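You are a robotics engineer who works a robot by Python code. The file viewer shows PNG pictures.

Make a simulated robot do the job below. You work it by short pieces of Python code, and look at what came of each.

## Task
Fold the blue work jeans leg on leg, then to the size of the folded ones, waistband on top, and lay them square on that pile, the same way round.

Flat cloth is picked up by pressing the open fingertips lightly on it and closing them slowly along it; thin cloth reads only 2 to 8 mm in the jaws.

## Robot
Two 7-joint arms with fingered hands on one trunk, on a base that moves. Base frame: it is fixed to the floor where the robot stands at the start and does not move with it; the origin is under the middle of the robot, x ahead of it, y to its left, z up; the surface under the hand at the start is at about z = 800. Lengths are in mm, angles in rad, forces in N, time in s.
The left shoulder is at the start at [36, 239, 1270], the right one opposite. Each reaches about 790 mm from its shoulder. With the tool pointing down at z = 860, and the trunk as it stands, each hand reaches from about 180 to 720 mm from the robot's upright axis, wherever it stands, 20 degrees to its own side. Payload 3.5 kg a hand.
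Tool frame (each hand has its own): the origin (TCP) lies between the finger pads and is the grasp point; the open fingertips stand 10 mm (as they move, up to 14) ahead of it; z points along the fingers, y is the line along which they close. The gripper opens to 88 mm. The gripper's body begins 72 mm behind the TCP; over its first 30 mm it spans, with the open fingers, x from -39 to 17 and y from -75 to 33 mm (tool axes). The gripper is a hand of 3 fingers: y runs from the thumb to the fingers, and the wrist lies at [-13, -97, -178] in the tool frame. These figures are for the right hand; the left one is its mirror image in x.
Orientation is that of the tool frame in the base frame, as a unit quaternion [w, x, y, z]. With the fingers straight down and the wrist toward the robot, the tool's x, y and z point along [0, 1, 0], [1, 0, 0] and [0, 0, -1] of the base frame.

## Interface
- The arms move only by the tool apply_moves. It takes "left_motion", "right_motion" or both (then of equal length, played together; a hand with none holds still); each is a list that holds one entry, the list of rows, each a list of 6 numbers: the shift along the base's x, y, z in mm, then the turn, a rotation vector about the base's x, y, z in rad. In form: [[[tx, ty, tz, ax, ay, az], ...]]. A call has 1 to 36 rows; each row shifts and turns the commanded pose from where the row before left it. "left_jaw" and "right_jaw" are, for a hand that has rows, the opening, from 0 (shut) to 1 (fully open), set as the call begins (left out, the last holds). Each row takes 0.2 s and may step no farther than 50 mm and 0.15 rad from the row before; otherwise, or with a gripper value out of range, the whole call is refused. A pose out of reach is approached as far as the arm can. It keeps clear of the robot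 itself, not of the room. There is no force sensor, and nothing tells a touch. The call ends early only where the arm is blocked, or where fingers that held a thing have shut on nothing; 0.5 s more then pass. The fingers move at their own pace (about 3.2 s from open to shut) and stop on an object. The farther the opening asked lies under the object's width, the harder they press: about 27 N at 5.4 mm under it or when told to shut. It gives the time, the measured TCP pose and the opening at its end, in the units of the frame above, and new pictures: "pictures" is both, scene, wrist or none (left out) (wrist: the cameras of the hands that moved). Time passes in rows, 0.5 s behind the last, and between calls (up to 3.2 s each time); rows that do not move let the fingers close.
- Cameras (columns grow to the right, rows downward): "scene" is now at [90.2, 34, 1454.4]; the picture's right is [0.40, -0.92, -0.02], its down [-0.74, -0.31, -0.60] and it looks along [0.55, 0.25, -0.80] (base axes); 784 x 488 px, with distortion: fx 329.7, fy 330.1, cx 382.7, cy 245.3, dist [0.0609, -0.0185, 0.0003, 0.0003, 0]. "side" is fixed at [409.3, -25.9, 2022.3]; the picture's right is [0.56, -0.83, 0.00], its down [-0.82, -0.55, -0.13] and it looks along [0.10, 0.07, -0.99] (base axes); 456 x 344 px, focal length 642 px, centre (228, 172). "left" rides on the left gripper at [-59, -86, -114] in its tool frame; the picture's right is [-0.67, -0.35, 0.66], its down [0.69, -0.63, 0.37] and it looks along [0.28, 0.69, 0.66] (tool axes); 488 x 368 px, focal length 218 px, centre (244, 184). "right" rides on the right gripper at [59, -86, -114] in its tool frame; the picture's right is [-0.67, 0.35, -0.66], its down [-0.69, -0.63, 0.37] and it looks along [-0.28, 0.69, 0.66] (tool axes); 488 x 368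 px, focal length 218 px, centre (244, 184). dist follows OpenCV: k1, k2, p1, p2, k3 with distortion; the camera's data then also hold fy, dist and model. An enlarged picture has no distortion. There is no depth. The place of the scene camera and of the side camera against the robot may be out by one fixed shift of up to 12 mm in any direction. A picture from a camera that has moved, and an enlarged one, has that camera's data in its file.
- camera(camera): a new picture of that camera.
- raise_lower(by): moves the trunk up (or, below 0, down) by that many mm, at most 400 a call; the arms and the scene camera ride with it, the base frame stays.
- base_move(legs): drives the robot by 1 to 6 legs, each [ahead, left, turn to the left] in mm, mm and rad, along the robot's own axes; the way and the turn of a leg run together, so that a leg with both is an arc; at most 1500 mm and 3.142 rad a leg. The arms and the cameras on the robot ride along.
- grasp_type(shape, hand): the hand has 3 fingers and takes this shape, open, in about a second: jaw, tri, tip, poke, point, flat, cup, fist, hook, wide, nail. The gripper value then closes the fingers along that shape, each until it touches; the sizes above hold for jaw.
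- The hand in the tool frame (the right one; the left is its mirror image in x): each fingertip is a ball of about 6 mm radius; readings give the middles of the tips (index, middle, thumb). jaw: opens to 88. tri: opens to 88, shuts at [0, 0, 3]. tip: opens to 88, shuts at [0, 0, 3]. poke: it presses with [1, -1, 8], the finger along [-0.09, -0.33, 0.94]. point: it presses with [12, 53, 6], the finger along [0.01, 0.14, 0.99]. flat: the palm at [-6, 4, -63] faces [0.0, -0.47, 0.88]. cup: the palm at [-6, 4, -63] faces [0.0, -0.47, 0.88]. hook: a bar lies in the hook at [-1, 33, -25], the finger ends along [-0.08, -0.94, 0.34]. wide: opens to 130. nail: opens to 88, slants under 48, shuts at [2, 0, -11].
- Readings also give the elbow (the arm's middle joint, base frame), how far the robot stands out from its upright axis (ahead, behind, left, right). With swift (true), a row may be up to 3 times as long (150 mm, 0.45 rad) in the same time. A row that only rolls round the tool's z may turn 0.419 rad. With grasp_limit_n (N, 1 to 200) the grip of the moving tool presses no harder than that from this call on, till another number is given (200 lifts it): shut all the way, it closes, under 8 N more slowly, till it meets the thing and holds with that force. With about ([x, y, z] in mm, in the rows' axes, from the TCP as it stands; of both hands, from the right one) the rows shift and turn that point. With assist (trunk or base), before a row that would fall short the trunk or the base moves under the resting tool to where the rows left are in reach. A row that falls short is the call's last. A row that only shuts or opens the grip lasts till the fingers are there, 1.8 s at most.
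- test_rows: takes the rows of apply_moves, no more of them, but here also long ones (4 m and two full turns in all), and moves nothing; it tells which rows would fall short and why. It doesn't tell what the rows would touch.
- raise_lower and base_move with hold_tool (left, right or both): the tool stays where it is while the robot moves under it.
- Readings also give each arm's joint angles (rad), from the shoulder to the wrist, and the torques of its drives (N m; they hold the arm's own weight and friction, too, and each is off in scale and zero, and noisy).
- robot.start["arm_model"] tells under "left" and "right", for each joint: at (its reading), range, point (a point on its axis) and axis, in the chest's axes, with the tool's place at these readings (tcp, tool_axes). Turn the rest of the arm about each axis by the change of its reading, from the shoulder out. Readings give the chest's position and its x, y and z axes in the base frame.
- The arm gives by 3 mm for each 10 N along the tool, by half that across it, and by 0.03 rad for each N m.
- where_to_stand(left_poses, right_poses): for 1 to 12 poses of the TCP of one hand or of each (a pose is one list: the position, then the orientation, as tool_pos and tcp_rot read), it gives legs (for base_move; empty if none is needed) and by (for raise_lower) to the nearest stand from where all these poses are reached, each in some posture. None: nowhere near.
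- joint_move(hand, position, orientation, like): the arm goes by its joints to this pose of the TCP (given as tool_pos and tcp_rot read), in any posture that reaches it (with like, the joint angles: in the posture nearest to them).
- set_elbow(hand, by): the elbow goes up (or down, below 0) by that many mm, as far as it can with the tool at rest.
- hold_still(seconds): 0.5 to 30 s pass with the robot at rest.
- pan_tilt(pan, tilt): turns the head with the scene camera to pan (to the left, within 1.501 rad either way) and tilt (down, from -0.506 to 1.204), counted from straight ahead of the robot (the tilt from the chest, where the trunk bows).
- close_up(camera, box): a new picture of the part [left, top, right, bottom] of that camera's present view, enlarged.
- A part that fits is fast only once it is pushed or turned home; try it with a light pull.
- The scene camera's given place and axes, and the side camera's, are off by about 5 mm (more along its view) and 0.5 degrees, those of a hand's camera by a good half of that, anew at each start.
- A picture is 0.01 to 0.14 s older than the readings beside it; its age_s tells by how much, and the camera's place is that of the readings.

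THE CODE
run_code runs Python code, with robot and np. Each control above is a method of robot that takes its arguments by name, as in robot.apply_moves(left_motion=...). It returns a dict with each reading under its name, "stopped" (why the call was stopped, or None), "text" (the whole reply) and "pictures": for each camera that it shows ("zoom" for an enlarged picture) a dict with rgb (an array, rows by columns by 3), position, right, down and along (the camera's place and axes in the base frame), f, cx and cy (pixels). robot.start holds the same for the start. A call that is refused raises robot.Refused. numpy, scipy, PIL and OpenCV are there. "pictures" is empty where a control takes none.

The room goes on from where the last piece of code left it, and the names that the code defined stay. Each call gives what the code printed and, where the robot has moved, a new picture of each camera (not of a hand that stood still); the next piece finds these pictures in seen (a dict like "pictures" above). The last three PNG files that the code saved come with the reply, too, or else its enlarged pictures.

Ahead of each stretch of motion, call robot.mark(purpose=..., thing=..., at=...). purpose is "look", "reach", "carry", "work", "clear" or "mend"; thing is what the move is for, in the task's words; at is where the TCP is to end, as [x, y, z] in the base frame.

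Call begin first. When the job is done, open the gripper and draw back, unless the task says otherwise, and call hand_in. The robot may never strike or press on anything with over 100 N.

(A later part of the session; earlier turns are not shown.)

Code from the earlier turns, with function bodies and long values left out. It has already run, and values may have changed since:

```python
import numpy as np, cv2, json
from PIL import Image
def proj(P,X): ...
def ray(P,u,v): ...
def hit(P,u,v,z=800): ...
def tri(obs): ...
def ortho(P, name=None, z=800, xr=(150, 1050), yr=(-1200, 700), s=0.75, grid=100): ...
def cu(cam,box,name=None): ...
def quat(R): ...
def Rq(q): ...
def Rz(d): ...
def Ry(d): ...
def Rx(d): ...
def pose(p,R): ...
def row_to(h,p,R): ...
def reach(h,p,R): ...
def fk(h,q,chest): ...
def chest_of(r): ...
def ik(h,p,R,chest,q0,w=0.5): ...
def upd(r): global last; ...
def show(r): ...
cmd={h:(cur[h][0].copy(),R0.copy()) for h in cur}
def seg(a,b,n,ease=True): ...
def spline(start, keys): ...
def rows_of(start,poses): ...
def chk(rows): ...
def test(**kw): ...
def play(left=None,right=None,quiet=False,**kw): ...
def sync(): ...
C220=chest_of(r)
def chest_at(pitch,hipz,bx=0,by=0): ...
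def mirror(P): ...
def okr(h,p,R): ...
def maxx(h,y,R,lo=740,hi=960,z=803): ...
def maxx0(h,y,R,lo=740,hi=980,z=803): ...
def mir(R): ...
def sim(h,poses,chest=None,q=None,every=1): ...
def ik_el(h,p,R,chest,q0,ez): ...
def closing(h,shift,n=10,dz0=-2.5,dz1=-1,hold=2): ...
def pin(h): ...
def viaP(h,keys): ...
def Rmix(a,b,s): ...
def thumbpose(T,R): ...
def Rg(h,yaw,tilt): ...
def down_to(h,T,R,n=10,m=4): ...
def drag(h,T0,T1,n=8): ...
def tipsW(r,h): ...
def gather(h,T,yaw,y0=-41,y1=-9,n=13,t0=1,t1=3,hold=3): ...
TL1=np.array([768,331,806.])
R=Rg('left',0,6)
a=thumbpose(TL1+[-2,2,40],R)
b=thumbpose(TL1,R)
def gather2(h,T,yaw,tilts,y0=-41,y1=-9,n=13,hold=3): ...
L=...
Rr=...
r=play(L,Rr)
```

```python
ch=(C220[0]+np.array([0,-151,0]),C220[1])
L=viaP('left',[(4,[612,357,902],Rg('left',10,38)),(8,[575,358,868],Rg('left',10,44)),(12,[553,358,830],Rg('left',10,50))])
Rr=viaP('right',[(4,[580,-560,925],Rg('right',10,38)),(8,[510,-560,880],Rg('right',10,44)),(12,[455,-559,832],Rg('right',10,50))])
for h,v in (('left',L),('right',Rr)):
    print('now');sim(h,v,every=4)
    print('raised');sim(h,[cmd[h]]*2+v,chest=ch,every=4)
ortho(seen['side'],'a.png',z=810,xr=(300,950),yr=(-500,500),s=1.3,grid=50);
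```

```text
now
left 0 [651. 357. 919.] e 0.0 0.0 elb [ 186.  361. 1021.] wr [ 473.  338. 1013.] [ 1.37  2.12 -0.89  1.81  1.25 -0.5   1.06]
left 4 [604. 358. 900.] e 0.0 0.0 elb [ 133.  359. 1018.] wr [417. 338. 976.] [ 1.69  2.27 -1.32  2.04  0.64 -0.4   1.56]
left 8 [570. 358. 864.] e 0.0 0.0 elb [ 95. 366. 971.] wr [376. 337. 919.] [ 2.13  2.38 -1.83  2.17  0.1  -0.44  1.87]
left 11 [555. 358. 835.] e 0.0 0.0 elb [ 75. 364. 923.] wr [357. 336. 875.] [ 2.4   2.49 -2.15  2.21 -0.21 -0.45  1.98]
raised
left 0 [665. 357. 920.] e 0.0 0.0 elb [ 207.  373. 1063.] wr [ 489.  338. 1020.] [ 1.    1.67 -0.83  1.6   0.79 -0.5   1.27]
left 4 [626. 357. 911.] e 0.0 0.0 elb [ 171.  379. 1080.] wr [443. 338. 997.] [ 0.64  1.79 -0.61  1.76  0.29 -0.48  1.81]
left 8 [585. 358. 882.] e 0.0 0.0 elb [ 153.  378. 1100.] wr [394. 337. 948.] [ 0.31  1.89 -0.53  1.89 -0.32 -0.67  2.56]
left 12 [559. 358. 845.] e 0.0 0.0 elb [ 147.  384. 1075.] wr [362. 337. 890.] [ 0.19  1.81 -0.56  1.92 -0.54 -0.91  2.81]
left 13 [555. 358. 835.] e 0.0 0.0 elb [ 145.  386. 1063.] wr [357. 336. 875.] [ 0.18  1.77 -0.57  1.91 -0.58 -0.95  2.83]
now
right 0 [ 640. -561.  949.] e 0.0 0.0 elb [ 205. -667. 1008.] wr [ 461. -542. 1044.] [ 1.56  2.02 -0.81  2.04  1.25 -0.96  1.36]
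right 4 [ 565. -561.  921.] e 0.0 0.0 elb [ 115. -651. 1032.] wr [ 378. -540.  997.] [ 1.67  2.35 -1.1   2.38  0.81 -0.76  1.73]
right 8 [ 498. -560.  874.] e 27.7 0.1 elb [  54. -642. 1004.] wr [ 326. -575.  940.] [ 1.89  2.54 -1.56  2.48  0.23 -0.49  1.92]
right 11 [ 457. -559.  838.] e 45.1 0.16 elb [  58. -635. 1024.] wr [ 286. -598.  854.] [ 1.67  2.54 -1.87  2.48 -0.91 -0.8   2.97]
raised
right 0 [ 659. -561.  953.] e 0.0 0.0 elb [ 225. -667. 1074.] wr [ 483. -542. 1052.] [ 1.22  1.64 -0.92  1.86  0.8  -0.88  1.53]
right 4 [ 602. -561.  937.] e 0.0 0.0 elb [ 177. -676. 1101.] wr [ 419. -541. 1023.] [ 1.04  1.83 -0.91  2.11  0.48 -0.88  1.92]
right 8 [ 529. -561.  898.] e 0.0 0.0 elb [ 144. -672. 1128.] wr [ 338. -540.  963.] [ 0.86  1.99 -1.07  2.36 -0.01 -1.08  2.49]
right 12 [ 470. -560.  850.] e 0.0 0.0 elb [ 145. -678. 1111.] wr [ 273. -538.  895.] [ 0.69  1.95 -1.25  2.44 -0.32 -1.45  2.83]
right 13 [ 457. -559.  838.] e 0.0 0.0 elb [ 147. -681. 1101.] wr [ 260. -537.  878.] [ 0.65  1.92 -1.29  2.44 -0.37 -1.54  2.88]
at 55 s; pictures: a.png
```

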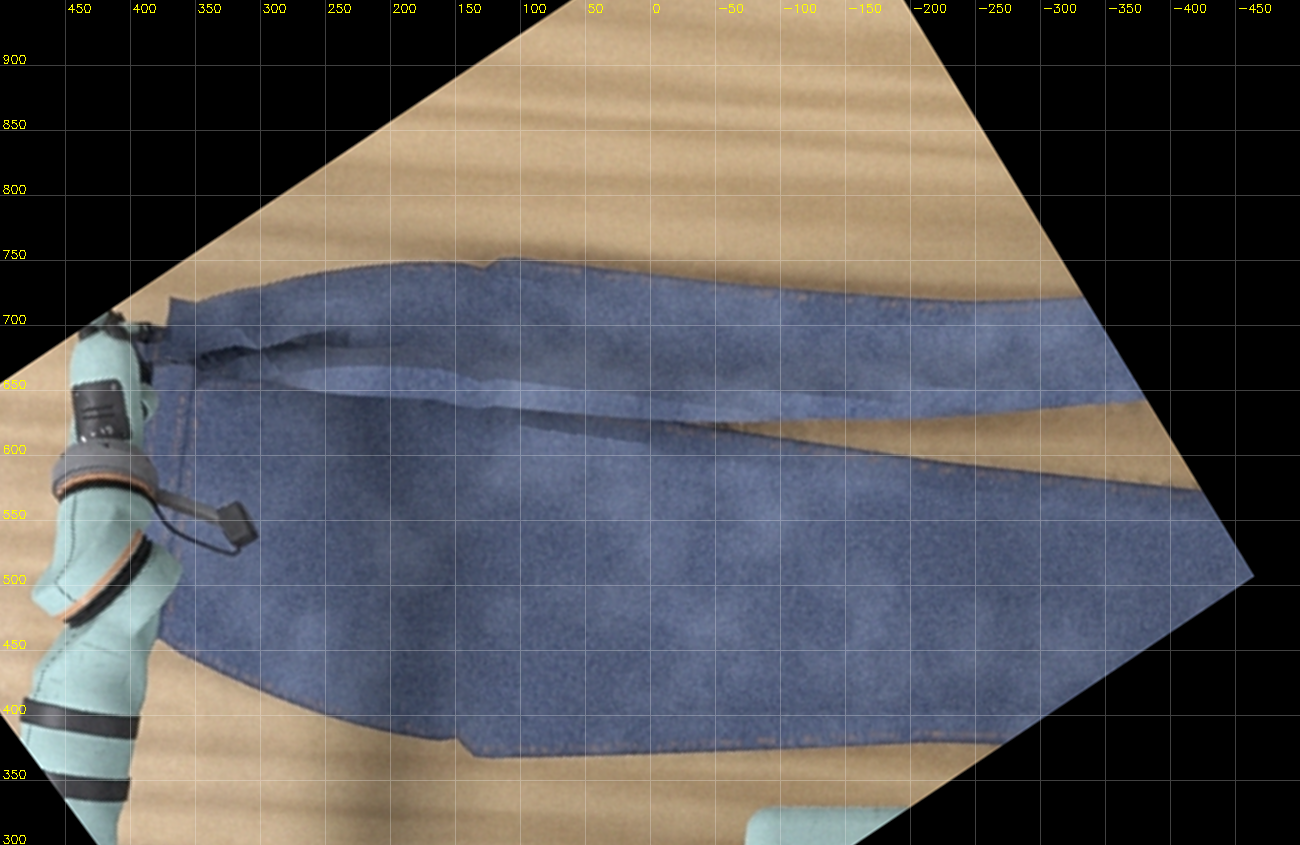

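```python
robot.mark(purpose="work",thing="far leg of the blue work jeans",at=[658,-560,953])
r=robot.raise_lower(by=170,hold_tool='both');upd(r);show(r);C150=chest_of(r)
r=robot.pan_tilt(pan=0.0,tilt=0.75);upd(r);print(r['left_fingertips'],r['right_fingertips'])
sync()
L=viaP('left',[(4,[612,357,902],Rg('left',10,34)),(8,[575,358,868],Rg('left',10,37)),(12,[553,358,830],Rg('left',10,40))])
Rr=viaP('right',[(4,[580,-560,925],Rg('right',10,34)),(8,[510,-560,880],Rg('right',10,37)),(12,[455,-559,832],Rg('right',10,40))])
sim('left',L,every=4);sim('right',Rr,every=4);test(left=L,right=Rr)
```

```text
t 59.5 stopped None base [-0.7, -149.2, -0.003] chest [30.2, -150.8, 1108.7] [ 0.982  0.    -0.191] travel [-190.0, 265.0] out [690.0, 230.0, 580.0, 570.0]
left [664.3, 356.0, 918.1] z [ 0.52  0.09 -0.85] y [0.84 0.14 0.53] w 0.0 elb [208.0, 362.0, 1097.0] q [0.958, 1.461, -0.995, 1.426, 0.447, -0.408, 1.473] tq [7.63, 14.43, 6.68, -1.86, -0.52, -0.72, 0.13]
right [658.5, -560.5, 951.8] z [ 0.52 -0.09 -0.85] y [ 0.84 -0.15  0.52] w 0.0 elb [222.0, -657.0, 1116.0] q [1.121, 1.466, -1.077, 1.719, 0.541, -0.791, 1.662] tq [9.98, 8.43, 9.29, -1.31, -0.58, -0.83, -0.07]
[[-5.7, 3.6, 3.9], [10.1, 3.8, 3.6], [0.1, -10.6, 1.4]] [[5.3, 2.1, 3.2], [-8.7, -1.0, 3.8], [0.8, -12.2, 2.8]]
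left 0 [651. 356. 918.] e 0.0 0.0 elb [ 199.  367. 1095.] wr [ 474.  338. 1015.] [ 0.88  1.48 -0.93  1.48  0.38 -0.43  1.54]
left 4 [605. 358. 900.] e 0.0 0.0 elb [ 157.  380. 1087.] wr [424. 339. 991.] [ 0.56  1.54 -0.69  1.65  0.1  -0.48  1.81]
left 8 [571. 358. 864.] e 0.0 0.0 elb [ 124.  383. 1053.] wr [386. 339. 945.] [ 0.26  1.45 -0.46  1.7  -0.22 -0.51  2.  ]
left 11 [556. 358. 835.] e 0.0 0.0 elb [ 105.  378. 1018.] wr [368. 338. 909.] [ 0.15  1.33 -0.35  1.69 -0.43 -0.5   2.07]
right 0 [ 639. -561.  949.] e 0.0 0.0 elb [ 211. -663. 1117.] wr [ 463. -543. 1048.] [ 1.07  1.5  -1.06  1.79  0.48 -0.81  1.74]
right 4 [ 566. -561.  921.] e 0.0 0.0 elb [ 163. -680. 1131.] wr [ 385. -542. 1012.] [ 0.82  1.66 -1.01  2.06  0.19 -0.92  2.09]
right 8 [ 498. -561.  874.] e 0.0 0.0 elb [ 137. -686. 1128.] wr [ 314. -541.  955.] [ 0.58  1.71 -1.04  2.21 -0.14 -1.1   2.45]
right 11 [ 458. -560.  837.] e 0.0 0.0 elb [ 126. -689. 1110.] wr [ 270. -539.  911.] [ 0.44  1.67 -1.09  2.23 -0.33 -1.26  2.62]
{'left_motion': (13.5, 0.013, 12), 'right_motion': (21.4, 0.013, 12)}
every row is in reach
left fingertips at the last pose, as now bent (base frame): [[562.0, 355.0, 837.0], [559.0, 371.0, 837.0], [549.0, 359.0, 830.0]]
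right fingertips at the last pose, as now bent (base frame): [[463.0, -554.0, 838.0], [460.0, -569.0, 836.0], [452.0, -558.0, 829.0]]
at 61 s; pictures: scene, side
```

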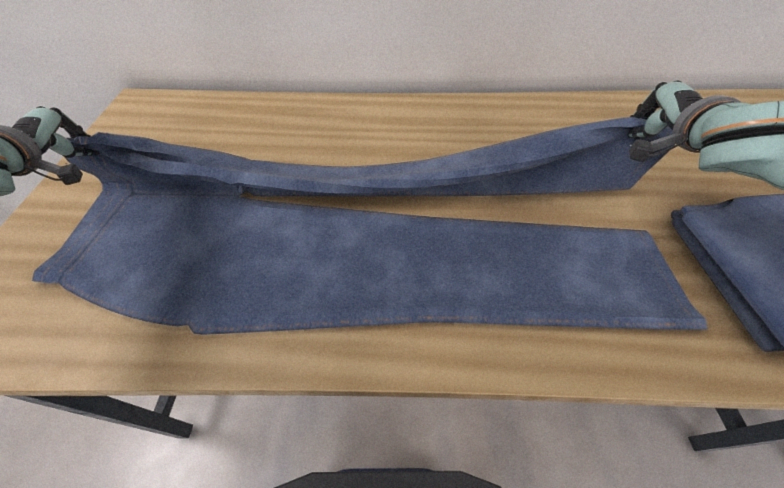

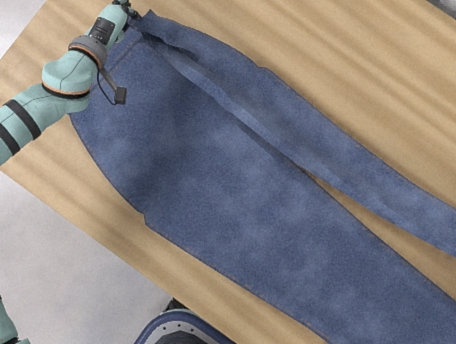

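```python
P8=dict(seen);sc=P8['scene']
print('notch',tri([(sc,249,158),(P8['side'],261,67)]))
print('corner',tri([(sc,97,133),(P8['side'],150,10)]))
for n,(u,v) in dict(crotch=(241,196),heminner=(628,189),nearhem_in=(648,231),nearhem_out=(707,326),waistnear=(33,279),yoke=(133,194),notchnear=(192,333)).items(): print(n,hit(sc,u,v,806).round())
cu('scene',[40,100,330,260],'a.png');cu('scene',[470,70,740,240],'b.png');cu('side',[100,0,380,210],'c.png');
```

```text
notch (array([735.20903573, 121.77200203, 835.91781778]), [3.761617092395231, 3.7616170923951704])
corner (array([684.50131088, 332.83652776, 928.32877083]), [6.008245306637485, 6.008245306637481])
crotch [654. 133. 806.]
heminner [ 671. -643.  806.]
nearhem_in [ 564. -633.  806.]
nearhem_out [ 384. -633.  806.]
waistnear [465. 416. 806.]
yoke [658. 342. 806.]
notchnear [371. 133. 806.]
at 61 s; pictures: a.png, b.png, c.png
```

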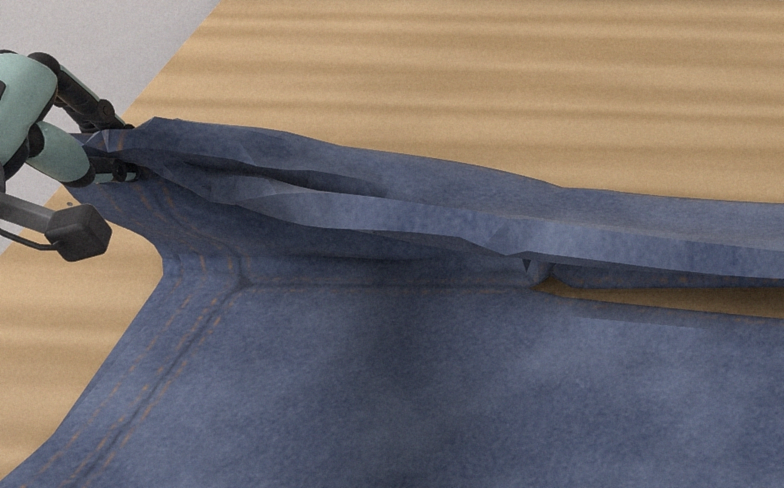

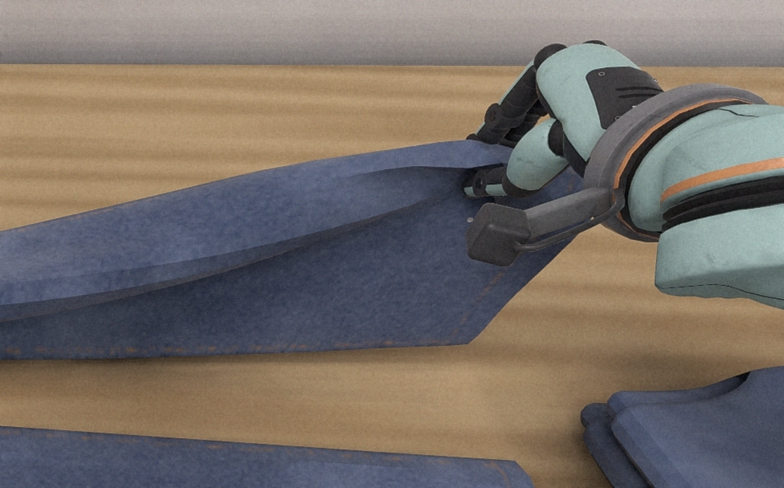

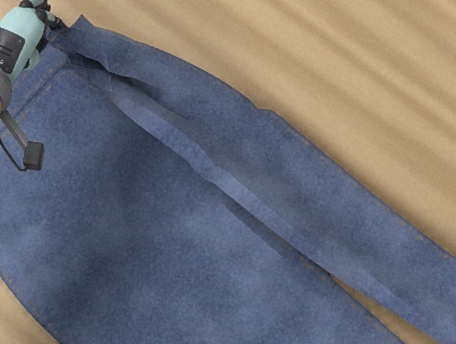

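```python
L=viaP('left',[(2,[650,361,917],Rg('left',10,33)),(6,[608,362,903],Rg('left',10,35)),(10,[570,361,868],Rg('left',10,38)),(14,[550,359,832],Rg('left',10,40))])
Rr=viaP('right',[(2,[635,-567,958],Rg('right',10,33)),(6,[562,-567,935],Rg('right',10,35)),(10,[498,-565,885],Rg('right',10,38)),(14,[452,-562,836],Rg('right',10,40))])
test(left=L,right=Rr)
robot.mark(purpose="work",thing="far leg of the blue work jeans",at=[float(a) for a in Rr[-1][0]])
r=play(L,Rr);print(r['left_fingertips'],r['right_fingertips'])
```

```text
{'left_motion': (13.8, 0.013, 14), 'right_motion': (21.6, 0.013, 14)}
every row is in reach
left fingertips at the last pose, as now bent (base frame): [[559.0, 356.0, 839.0], [556.0, 372.0, 839.0], [546.0, 360.0, 832.0]]
right fingertips at the last pose, as now bent (base frame): [[460.0, -557.0, 842.0], [457.0, -572.0, 840.0], [449.0, -560.0, 833.0]]
left err [0.1 1.4 3.5] rot [ 0.002  0.001 -0.002] w 0.0
right err [ 0.2 -0.3  1.2] rot [ 0.    -0.003 -0.001] w 0.0
t 65.2 stopped None base [-0.7, -149.2, -0.003] chest [27.6, -150.7, 1111.2] [ 0.982  0.    -0.186] travel [-190.0, 265.0] out [570.0, 230.0, 590.0, 610.0]
left [552.6, 360.8, 840.2] z [ 0.63  0.11 -0.77] y [0.76 0.13 0.64] w 0.0 elb [99.0, 379.0, 1024.0] q [0.124, 1.342, -0.333, 1.698, -0.421, -0.492, 2.061] tq [3.18, 13.85, 6.78, 0.19, -0.34, -0.74, 0.09]
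right [455.5, -562.9, 842.6] z [ 0.64 -0.11 -0.76] y [ 0.75 -0.13  0.65] w 0.0 elb [122.0, -689.0, 1119.0] q [0.436, 1.689, -1.1, 2.238, -0.332, -1.26, 2.637] tq [3.63, 8.9, 5.02, 0.54, -0.25, -0.95, -0.05]
>> left joints allow a turn about the tool's z of: [4.538, -3.665]
>> right joints allow a turn about the tool's z of: [4.363, -1.222]
[[-5.7, 3.6, 3.9], [10.1, 3.8, 3.6], [0.1, -10.6, 1.4]] [[5.3, 2.1, 3.2], [-8.7, -1.0, 3.8], [0.8, -12.2, 2.8]]
at 65 s; pictures: scene, right, left, side
```

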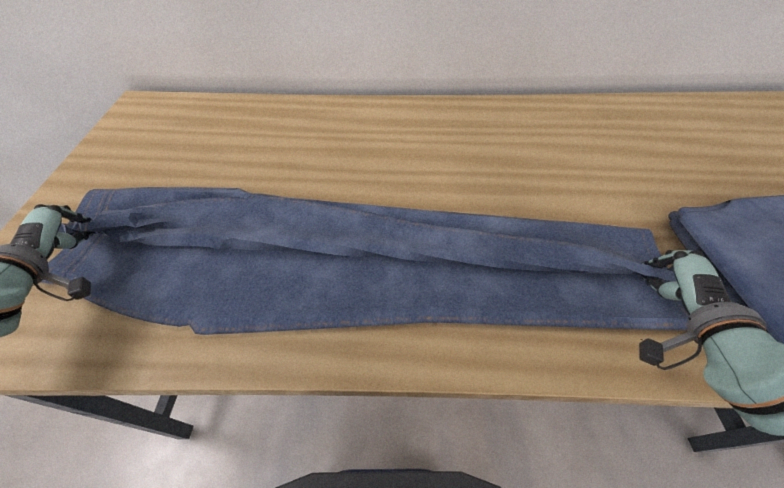

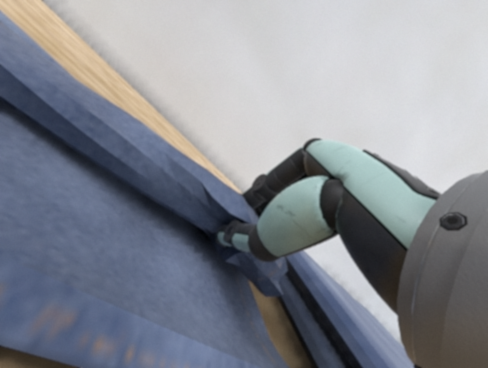

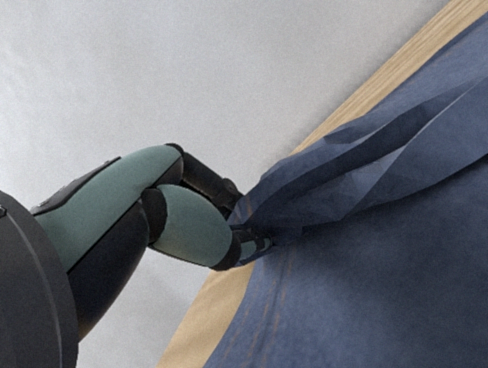

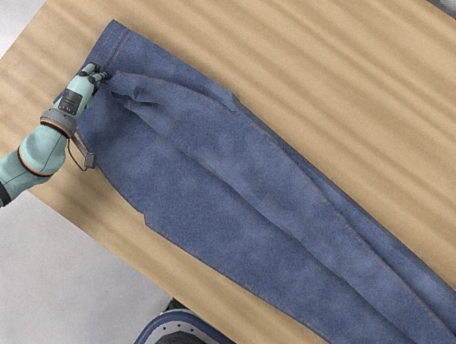

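```python
P9=dict(seen);sc=P9['scene']
ortho(P9['side'],'a.png',z=818,xr=(330,720),yr=(-480,460),s=1.5,grid=50)
ortho(sc,'b.png',z=818,xr=(330,720),yr=(-700,460),s=1.25,grid=50)
i1=cu('scene',[30,170,270,320])['rgb'];i2=cu('scene',[520,190,760,340])['rgb']
Image.fromarray(np.vstack([i1,i2])).save('c.png')
```

```text
at 65 s; pictures: a.png, b.png, c.png
```

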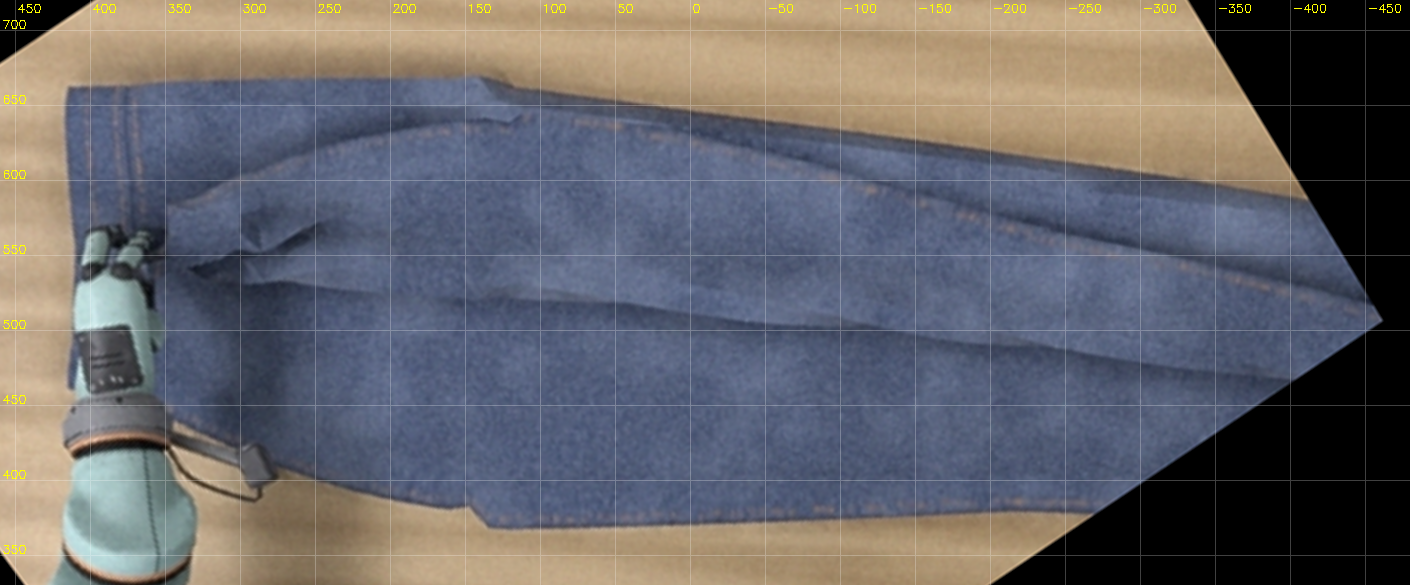

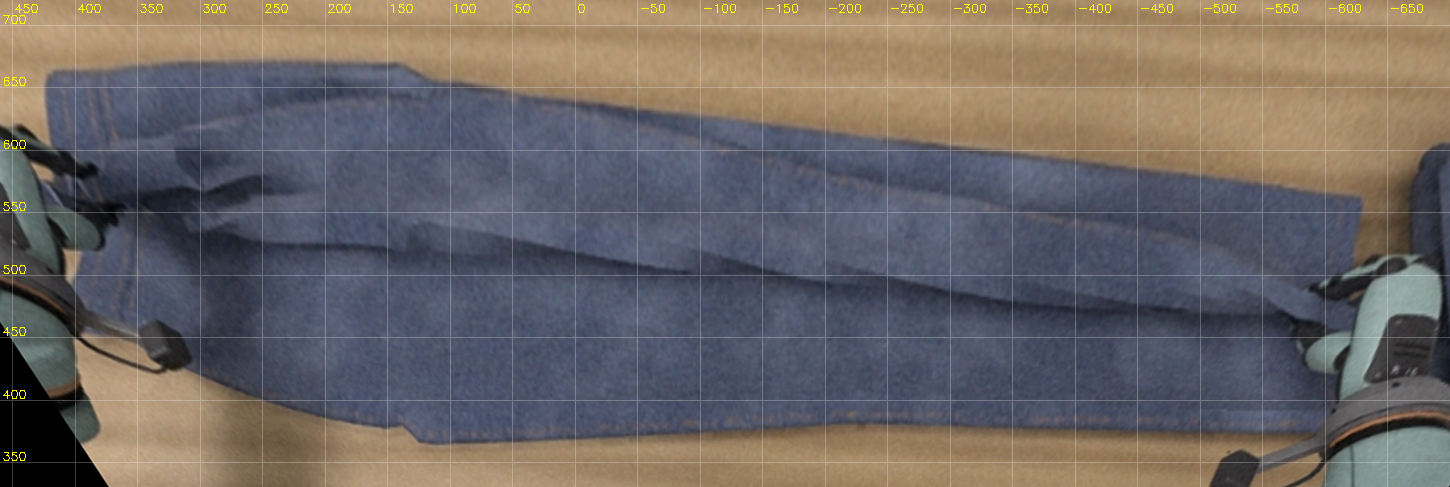

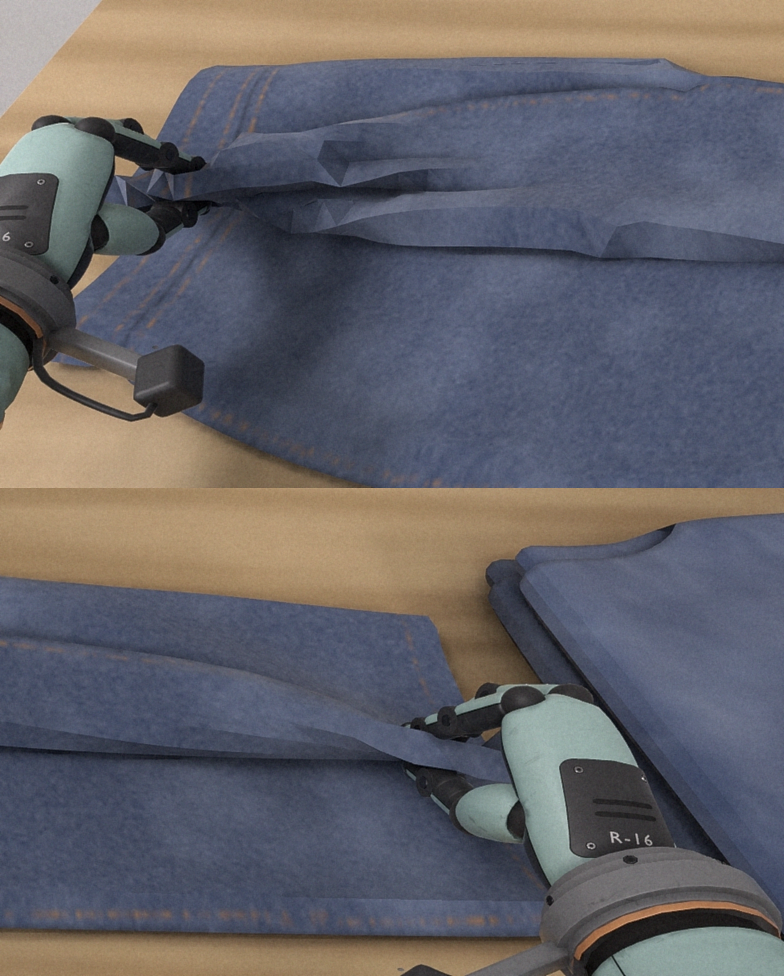

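```python
p,R=cmd['left']
robot.mark(purpose="clear",thing="waistband corner of the jeans",at=[500,352,880])
L=spline(cmd['left'],[(5,p+[0,0,4],R),(10,p+[-42,-5,22],Rg('left',10,38)),(13,np.array([505,335,895.]),Rg('left',10,30))])
L2=spline(L[-1],[(4,np.array([560,265,905.]),Rg('left',5,15)),(8,np.array([606,195,885.]),Rg('left',0,4))])
test(left=L+L2);sim('left',L+L2,every=4)
r=play(left=L,left_jaw=0.6,quiet=True)
robot.mark(purpose="reach",thing="outer seam of the far leg",at=[606,195,885])
r=play(left=L2)
```

```text
{'left_motion': (23.4, 0.069, 21)}
every row is in reach
left fingertips at the last pose, as now bent (base frame): [[611.0, 191.0, 884.0], [611.0, 207.0, 884.0], [596.0, 197.0, 885.0]]
left 0 [553. 359. 837.] e 0.0 0.0 elb [ 101.  378. 1018.] wr [365. 339. 911.] [ 0.14  1.32 -0.34  1.68 -0.43 -0.49  2.06]
left 4 [553. 359. 841.] e 0.0 0.0 elb [ 101.  379. 1022.] wr [365. 339. 915.] [ 0.14  1.33 -0.34  1.69 -0.42 -0.5   2.06]
left 8 [517. 356. 853.] e 0.0 0.0 elb [  76.  388. 1054.] wr [331. 336. 933.] [-0.05  1.44 -0.24  1.84 -0.37 -0.56  2.12]
left 12 [505. 335. 895.] e 0.0 0.0 elb [  96.  387. 1148.] wr [ 333.  317. 1001.] [-0.07  1.76 -0.25  1.99  0.01 -0.62  2.12]
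left 16 [560. 265. 905.] e 0.0 0.0 elb [ 162.  379. 1110.] wr [ 420.  265. 1052.] [ 0.67  1.57 -0.66  1.9   0.99 -0.83  1.24]
left 20 [606. 195. 885.] e 0.0 0.0 elb [ 242.  340. 1068.] wr [ 497.  208. 1056.] [ 0.98  1.28 -0.79  1.68  1.28 -1.13  1.04]
left err [1.  1.3 2.8] rot [-0.002 -0.001  0.002] w 53.1
left err [0.7 1.2 2.7] rot [ 0.001 -0.002  0.004] w 53.1
t 71.6 stopped None base [-0.7, -149.2, -0.003] chest [27.9, -151.1, 1111.9] [ 0.982  0.    -0.186] travel [-190.0, 265.0] out [660.0, 230.0, 560.0, 610.0]
left [606.7, 196.2, 887.7] z [ 0.07  0.   -1.  ] y [1.   0.   0.07] w 53.1 elb [240.0, 342.0, 1072.0] q [0.983, 1.292, -0.798, 1.689, 1.288, -1.133, 1.045] tq [7.2, 9.85, 6.51, 0.44, -0.39, 0.33, 0.16]
right [455.1, -562.7, 842.4] z [ 0.64 -0.11 -0.76] y [ 0.75 -0.13  0.65] w 0.0 elb [121.0, -689.0, 1119.0] q [0.435, 1.688, -1.1, 2.239, -0.332, -1.264, 2.637] tq [3.27, 9.07, 4.79, 0.82, -0.32, -0.94, 0.01]
>> left joints allow a turn about the tool's z of: [1.92, -1.396]
at 72 s; pictures: scene, left, side
```

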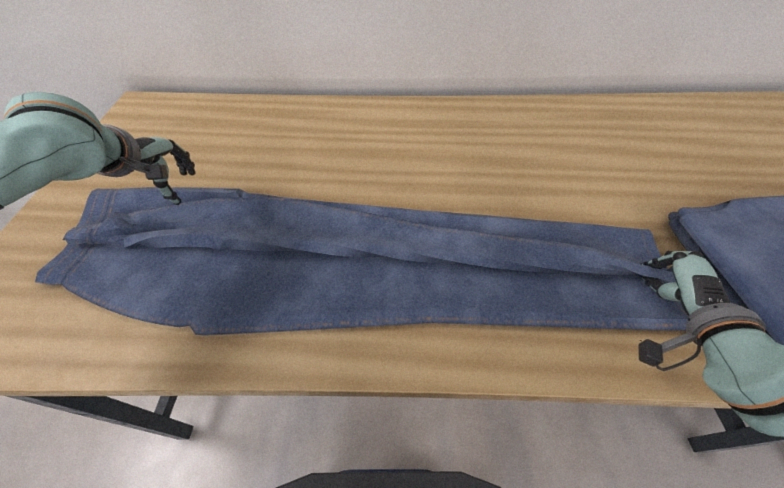

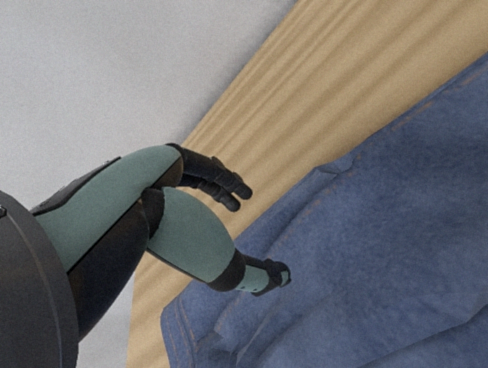

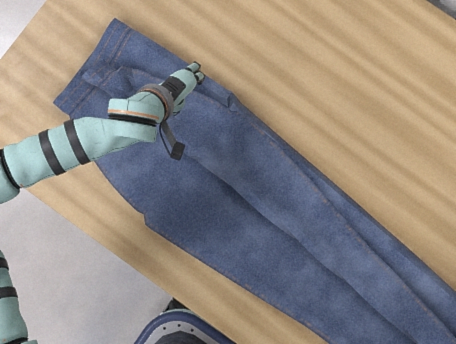

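```python
P10=dict(seen)
Za=cu('left',[230,130,400,260]);Zb=cu('scene',[170,165,290,240]);Zc=cu('side',[190,65,290,140])
def stack(ims,name,horiz=True):
    H=max(i.shape[0] for i in ims);W=max(i.shape[1] for i in ims)
    ims=[np.pad(i,((0,(H-i.shape[0]) if horiz else 0),(0,0 if horiz else W-i.shape[1]),(0,0))) for i in ims]
    Image.fromarray(np.hstack(ims) if horiz else np.vstack(ims)).save(name)
stack([Za['rgb'],Zb['rgb'],Zc['rgb']],'a.png')
stack([ortho(P10['left'],None,z=z,xr=(500,720),yr=(40,300),s=2.3,grid=20) for z in (815,830)]+[ortho(P9['side'],None,z=822,xr=(500,720),yr=(40,300),s=2.3,grid=20)],'b.png')
cu('scene',[25,175,205,300],'c.png');
```

```text
at 72 s; pictures: a.png, b.png, c.png
```

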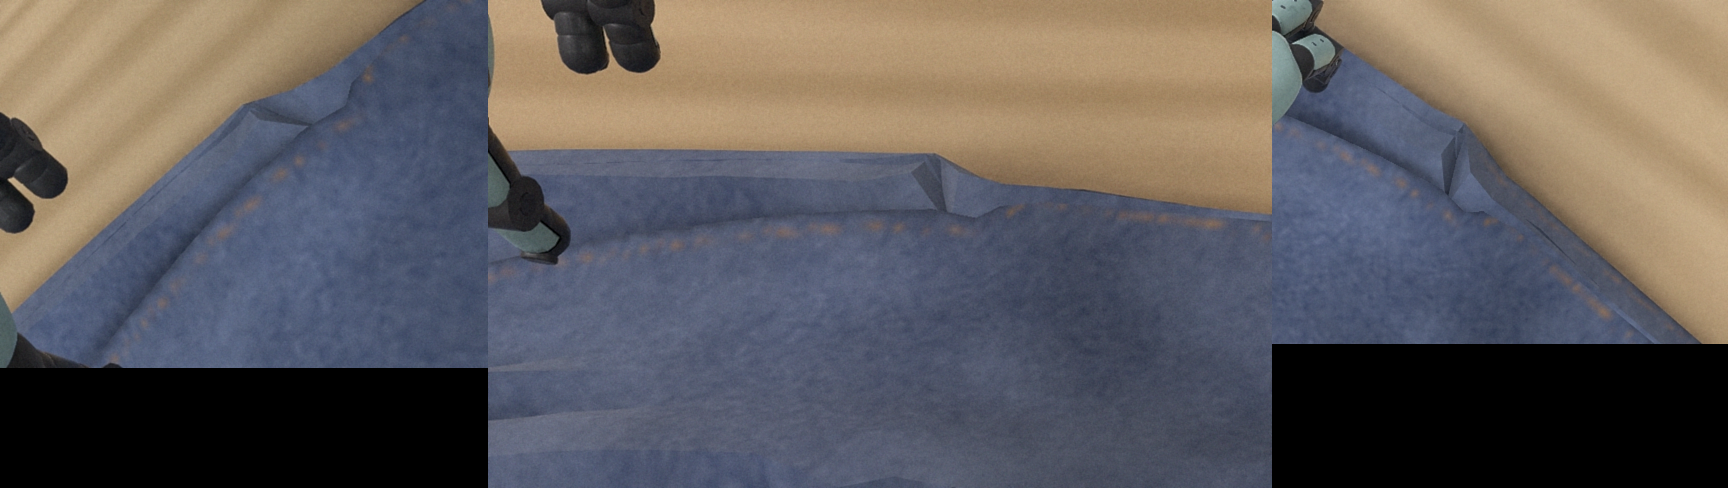

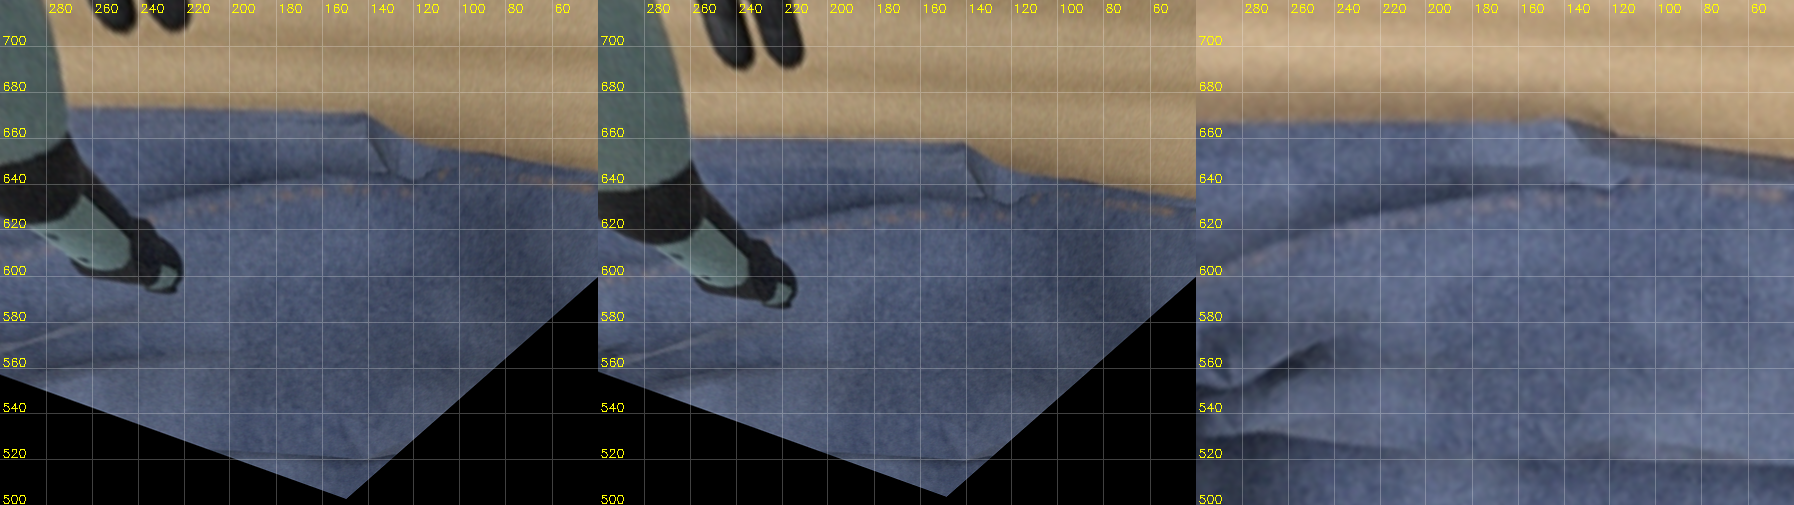

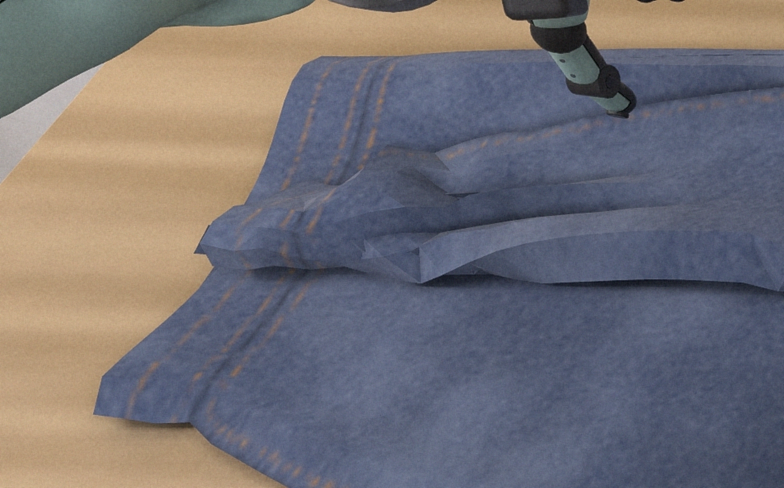

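```python
TH=np.array([0,-32.5,2.6])
TL1=np.array([581,203,813.]);R=Rg('left',5,2)
b=thumbpose(TL1,R)
L=spline(cmd['left'],[(3,b[0]+[0,0,24],R),(6,b[0],R)])
robot.mark(purpose="reach",thing="outer seam of the far leg",at=[float(v) for v in b[0]])
r=play(left=L);print(r['left_fingertips'],tipsW(r,'left').tolist())
cu('scene',[130,150,270,240],'a.png');cu('left',[180,140,380,310],'c.png');
```

```text
left err [0.5 1.6 3.9] rot [-0.001 -0.002  0.002] w 53.1
t 73.1 stopped None base [-0.7, -149.2, -0.003] chest [27.6, -151.1, 1111.9] [ 0.983  0.    -0.186] travel [-190.0, 265.0] out [670.0, 230.0, 550.0, 610.0]
left [613.8, 207.4, 820.6] z [ 0.04  0.   -1.  ] y [1.   0.09 0.04] w 53.1 elb [248.0, 329.0, 1038.0] q [0.923, 1.182, -0.834, 1.56, 1.155, -1.077, 1.093] tq [7.29, 8.65, 5.66, -0.06, -0.3, 0.24, 0.11]
right [454.9, -562.7, 842.5] z [ 0.64 -0.11 -0.76] y [ 0.75 -0.13  0.65] w 0.0 elb [121.0, -689.0, 1119.0] q [0.435, 1.688, -1.1, 2.239, -0.332, -1.264, 2.637] tq [3.62, 8.07, 4.75, 0.44, -0.3, -0.88, -0.05]
>> left joints allow a turn about the tool's z of: [1.571, -1.571]
[[-5.1, 32.4, 3.7], [8.8, 31.6, 3.0], [0.7, -33.7, 2.9]] [[646.6, 205.2, 818.1], [644.6, 219.0, 818.7], [580.3, 205.1, 816.5]]
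at 73 s; pictures: scene, left, side, a.png, c.png
```

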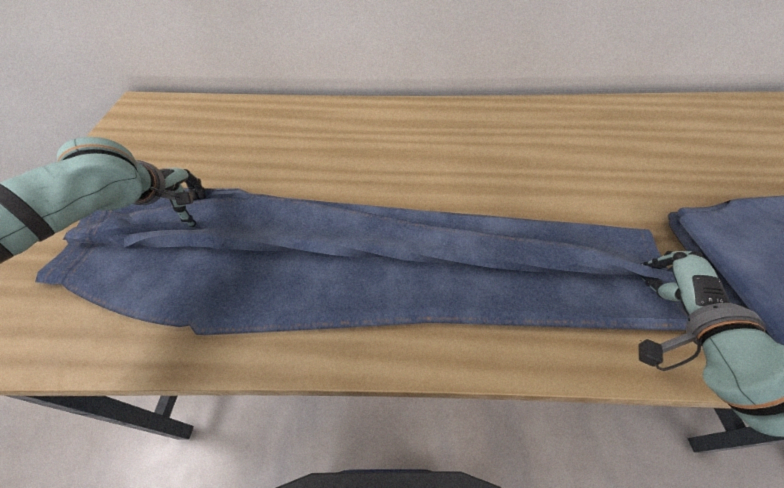

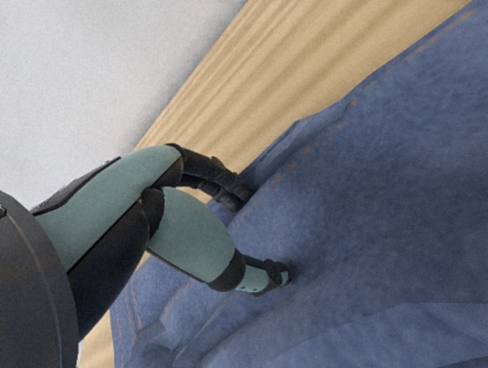

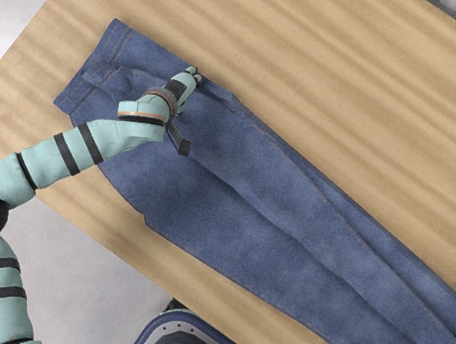

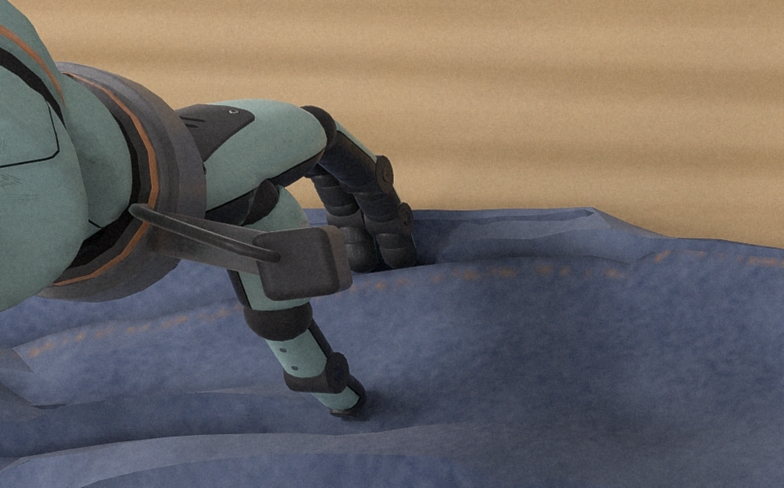

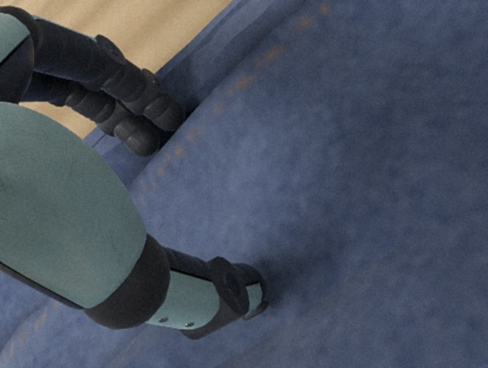

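```python
L=gather2('left',TL1+[0,0,-0.7],5,([0,2,10],[2,3,5]),y0=-32.5,y1=-9,n=10,hold=3)
robot.mark(purpose="reach",thing="outer seam of the far leg",at=[float(v) for v in L[-1][0]])
r=play(left=L,left_jaw=0);print(r['left_fingertips'],tipsW(r,'left').tolist())
cu('scene',[120,160,260,250],'a.png');cu('left',[180,140,380,310],'c.png');cu('side',[130,30,290,150],'b.png');
```

```text
left err [-0.4  0.5  4.1] rot [-0.006  0.004  0.003] w 0.0
t 76.2 stopped None base [-0.7, -149.2, -0.003] chest [27.2, -151.6, 1111.9] [ 0.983  0.    -0.186] travel [-190.0, 265.0] out [620.0, 230.0, 560.0, 610.0]
left [589.3, 204.3, 819.5] z [ 0.08  0.   -1.  ] y [0.99 0.09 0.08] w 0.0 elb [226.0, 343.0, 1039.0] q [0.833, 1.243, -0.806, 1.703, 1.045, -1.051, 1.208] tq [6.22, 10.38, 4.96, -0.53, -0.5, -0.43, 0.03]
right [454.9, -563.0, 842.3] z [ 0.64 -0.11 -0.76] y [ 0.75 -0.13  0.65] w 0.0 elb [122.0, -689.0, 1119.0] q [0.436, 1.686, -1.1, 2.238, -0.332, -1.262, 2.635] tq [3.78, 8.41, 5.13, 0.49, -0.25, -0.97, -0.02]
>> left joints allow a turn about the tool's z of: [2.094, -1.396]
[[-5.6, 2.3, 3.5], [10.1, 0.8, 2.5], [1.2, -10.6, 3.1]] [[592.4, 198.9, 816.2], [589.4, 214.4, 817.0], [578.9, 204.5, 815.5]]
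at 76 s; pictures: scene, left, side, a.png, c.png, b.png
```

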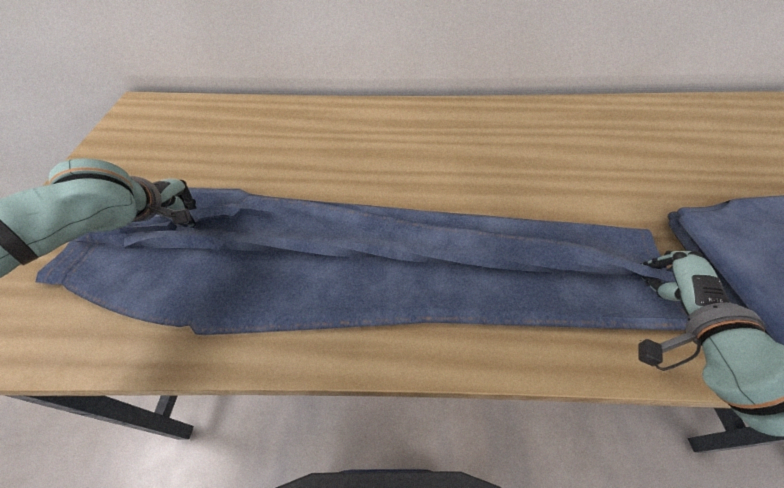

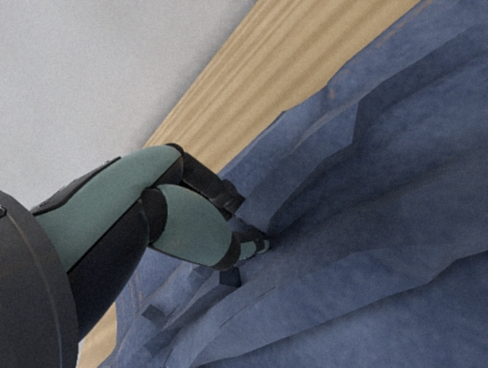

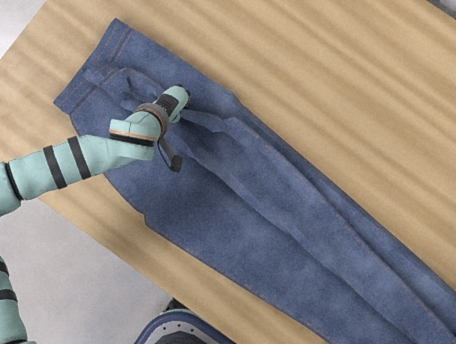

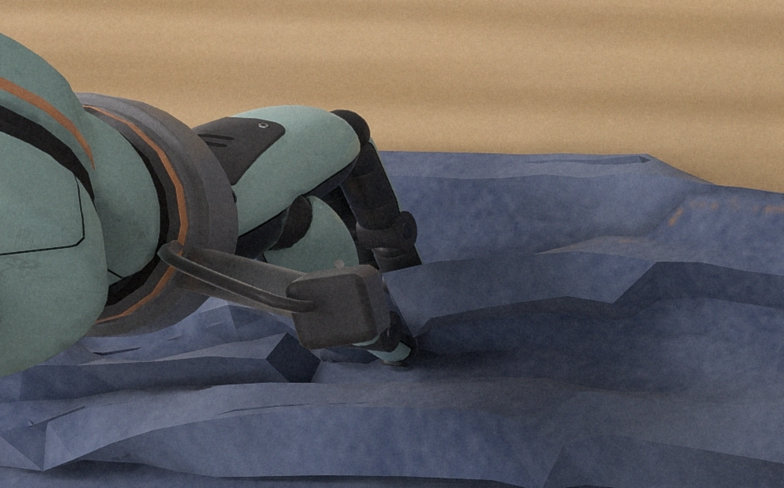

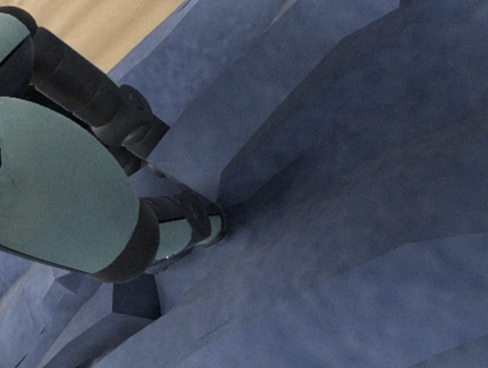

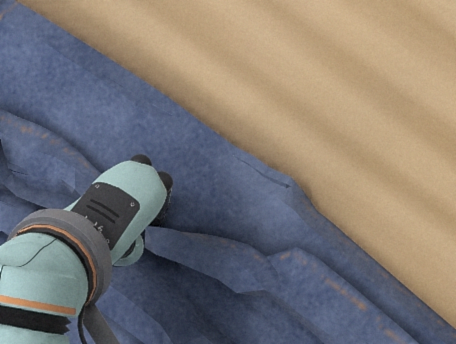

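```python
L=viaP('left',[(4,[568,207,865],Rg('left',6,14)),(8,[528,212,895],Rg('left',8,28)),(12,[478,214,882],Rg('left',10,40)),(16,[444,211,836],Rg('left',10,48))])
test(left=L);sim('left',L,every=4)
robot.mark(purpose="work",thing="outer strip of the far leg",at=[float(v) for v in L[-1][0]])
r=play(left=L);print(r['left_fingertips'])
```

```text
{'left_motion': (16.7, 0.062, 16)}
every row is in reach
left fingertips at the last pose, as now bent (base frame): [[450.0, 209.0, 844.0], [448.0, 224.0, 842.0], [441.0, 213.0, 835.0]]
left 0 [587. 205. 831.] e 0.0 0.0 elb [ 221.  346. 1042.] wr [468. 206. 995.] [ 0.81  1.26 -0.79  1.74  0.99 -1.05  1.25]
left 4 [565. 209. 878.] e 0.0 0.0 elb [ 185.  367. 1062.] wr [ 418.  205. 1019.] [ 0.68  1.39 -0.67  1.98  0.78 -1.04  1.47]
left 8 [519. 213. 898.] e 0.0 0.0 elb [ 132.  382. 1066.] wr [ 344.  200. 1001.] [ 0.34  1.47 -0.48  2.22  0.34 -1.09  1.83]
left 12 [471. 214. 880.] e 0.0 0.0 elb [  83.  383. 1036.] wr [280. 193. 947.] [ 0.03  1.39 -0.41  2.32 -0.15 -1.18  2.08]
left 15 [446. 211. 841.] e 0.0 0.0 elb [ 55. 371. 997.] wr [250. 190. 888.] [-0.07  1.25 -0.49  2.25 -0.53 -1.18  2.22]
left err [0.4 1.7 2.9] rot [ 0.001  0.001 -0.002] w 0.0
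t 80.0 stopped None base [-0.7, -149.2, -0.003] chest [27.2, -150.9, 1110.8] [ 0.982  0.    -0.187] travel [-190.0, 265.0] out [470.0, 230.0, 600.0, 610.0]
left [446.2, 213.0, 844.0] z [ 0.73  0.13 -0.67] y [0.66 0.11 0.74] w 0.0 elb [64.0, 378.0, 1013.0] q [-0.038, 1.318, -0.536, 2.276, -0.492, -1.236, 2.279] tq [1.99, 9.53, 4.54, 2.03, -0.55, -0.67, 0.12]
right [455.0, -562.5, 842.8] z [ 0.64 -0.11 -0.76] y [ 0.75 -0.13  0.65] w 0.0 elb [122.0, -689.0, 1119.0] q [0.436, 1.691, -1.098, 2.241, -0.328, -1.262, 2.635] tq [3.84, 8.34, 4.67, 0.37, -0.38, -0.82, -0.1]
>> left joints allow a turn about the tool's z of: [1.571, -2.094]
[[-5.6, 2.3, 3.5], [8.4, 0.9, 4.6], [1.2, -10.6, 3.1]]
at 80 s; pictures: scene, left, side
```

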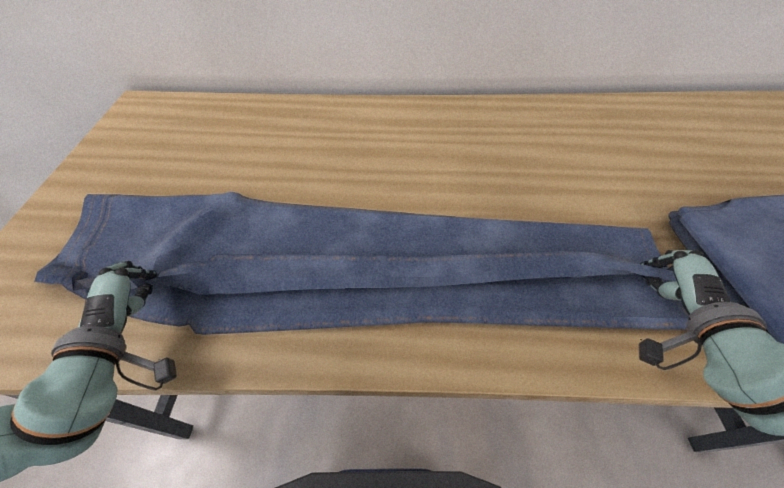

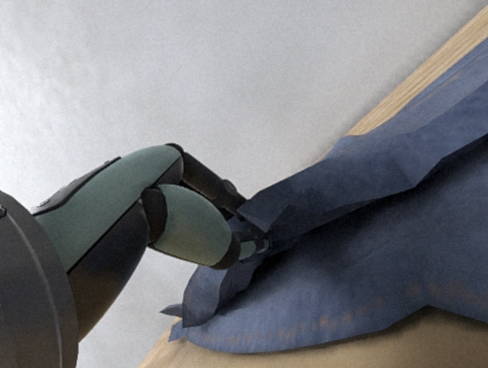

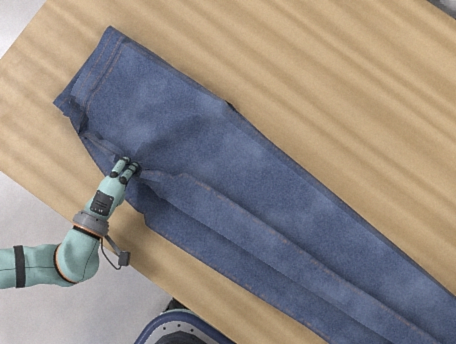

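```python
P11=dict(seen);sc=P11['scene']
stack([ortho(P11['side'],None,z=818,xr=(330,720),yr=(-700,460),s=1.3,grid=50),ortho(sc,None,z=818,xr=(330,720),yr=(-700,460),s=1.3,grid=50)],'a.png',False)
i1=cu('scene',[20,180,290,350])['rgb'];i2=cu('scene',[450,190,720,360])['rgb']
stack([i1,i2],'b.png',False)
stack([cu('side',[40,60,220,200])['rgb'],robot.camera(camera='right')['pictures']['right']['rgb']],'c.png')
```

```text
at 80 s; pictures: a.png, b.png, c.png
```

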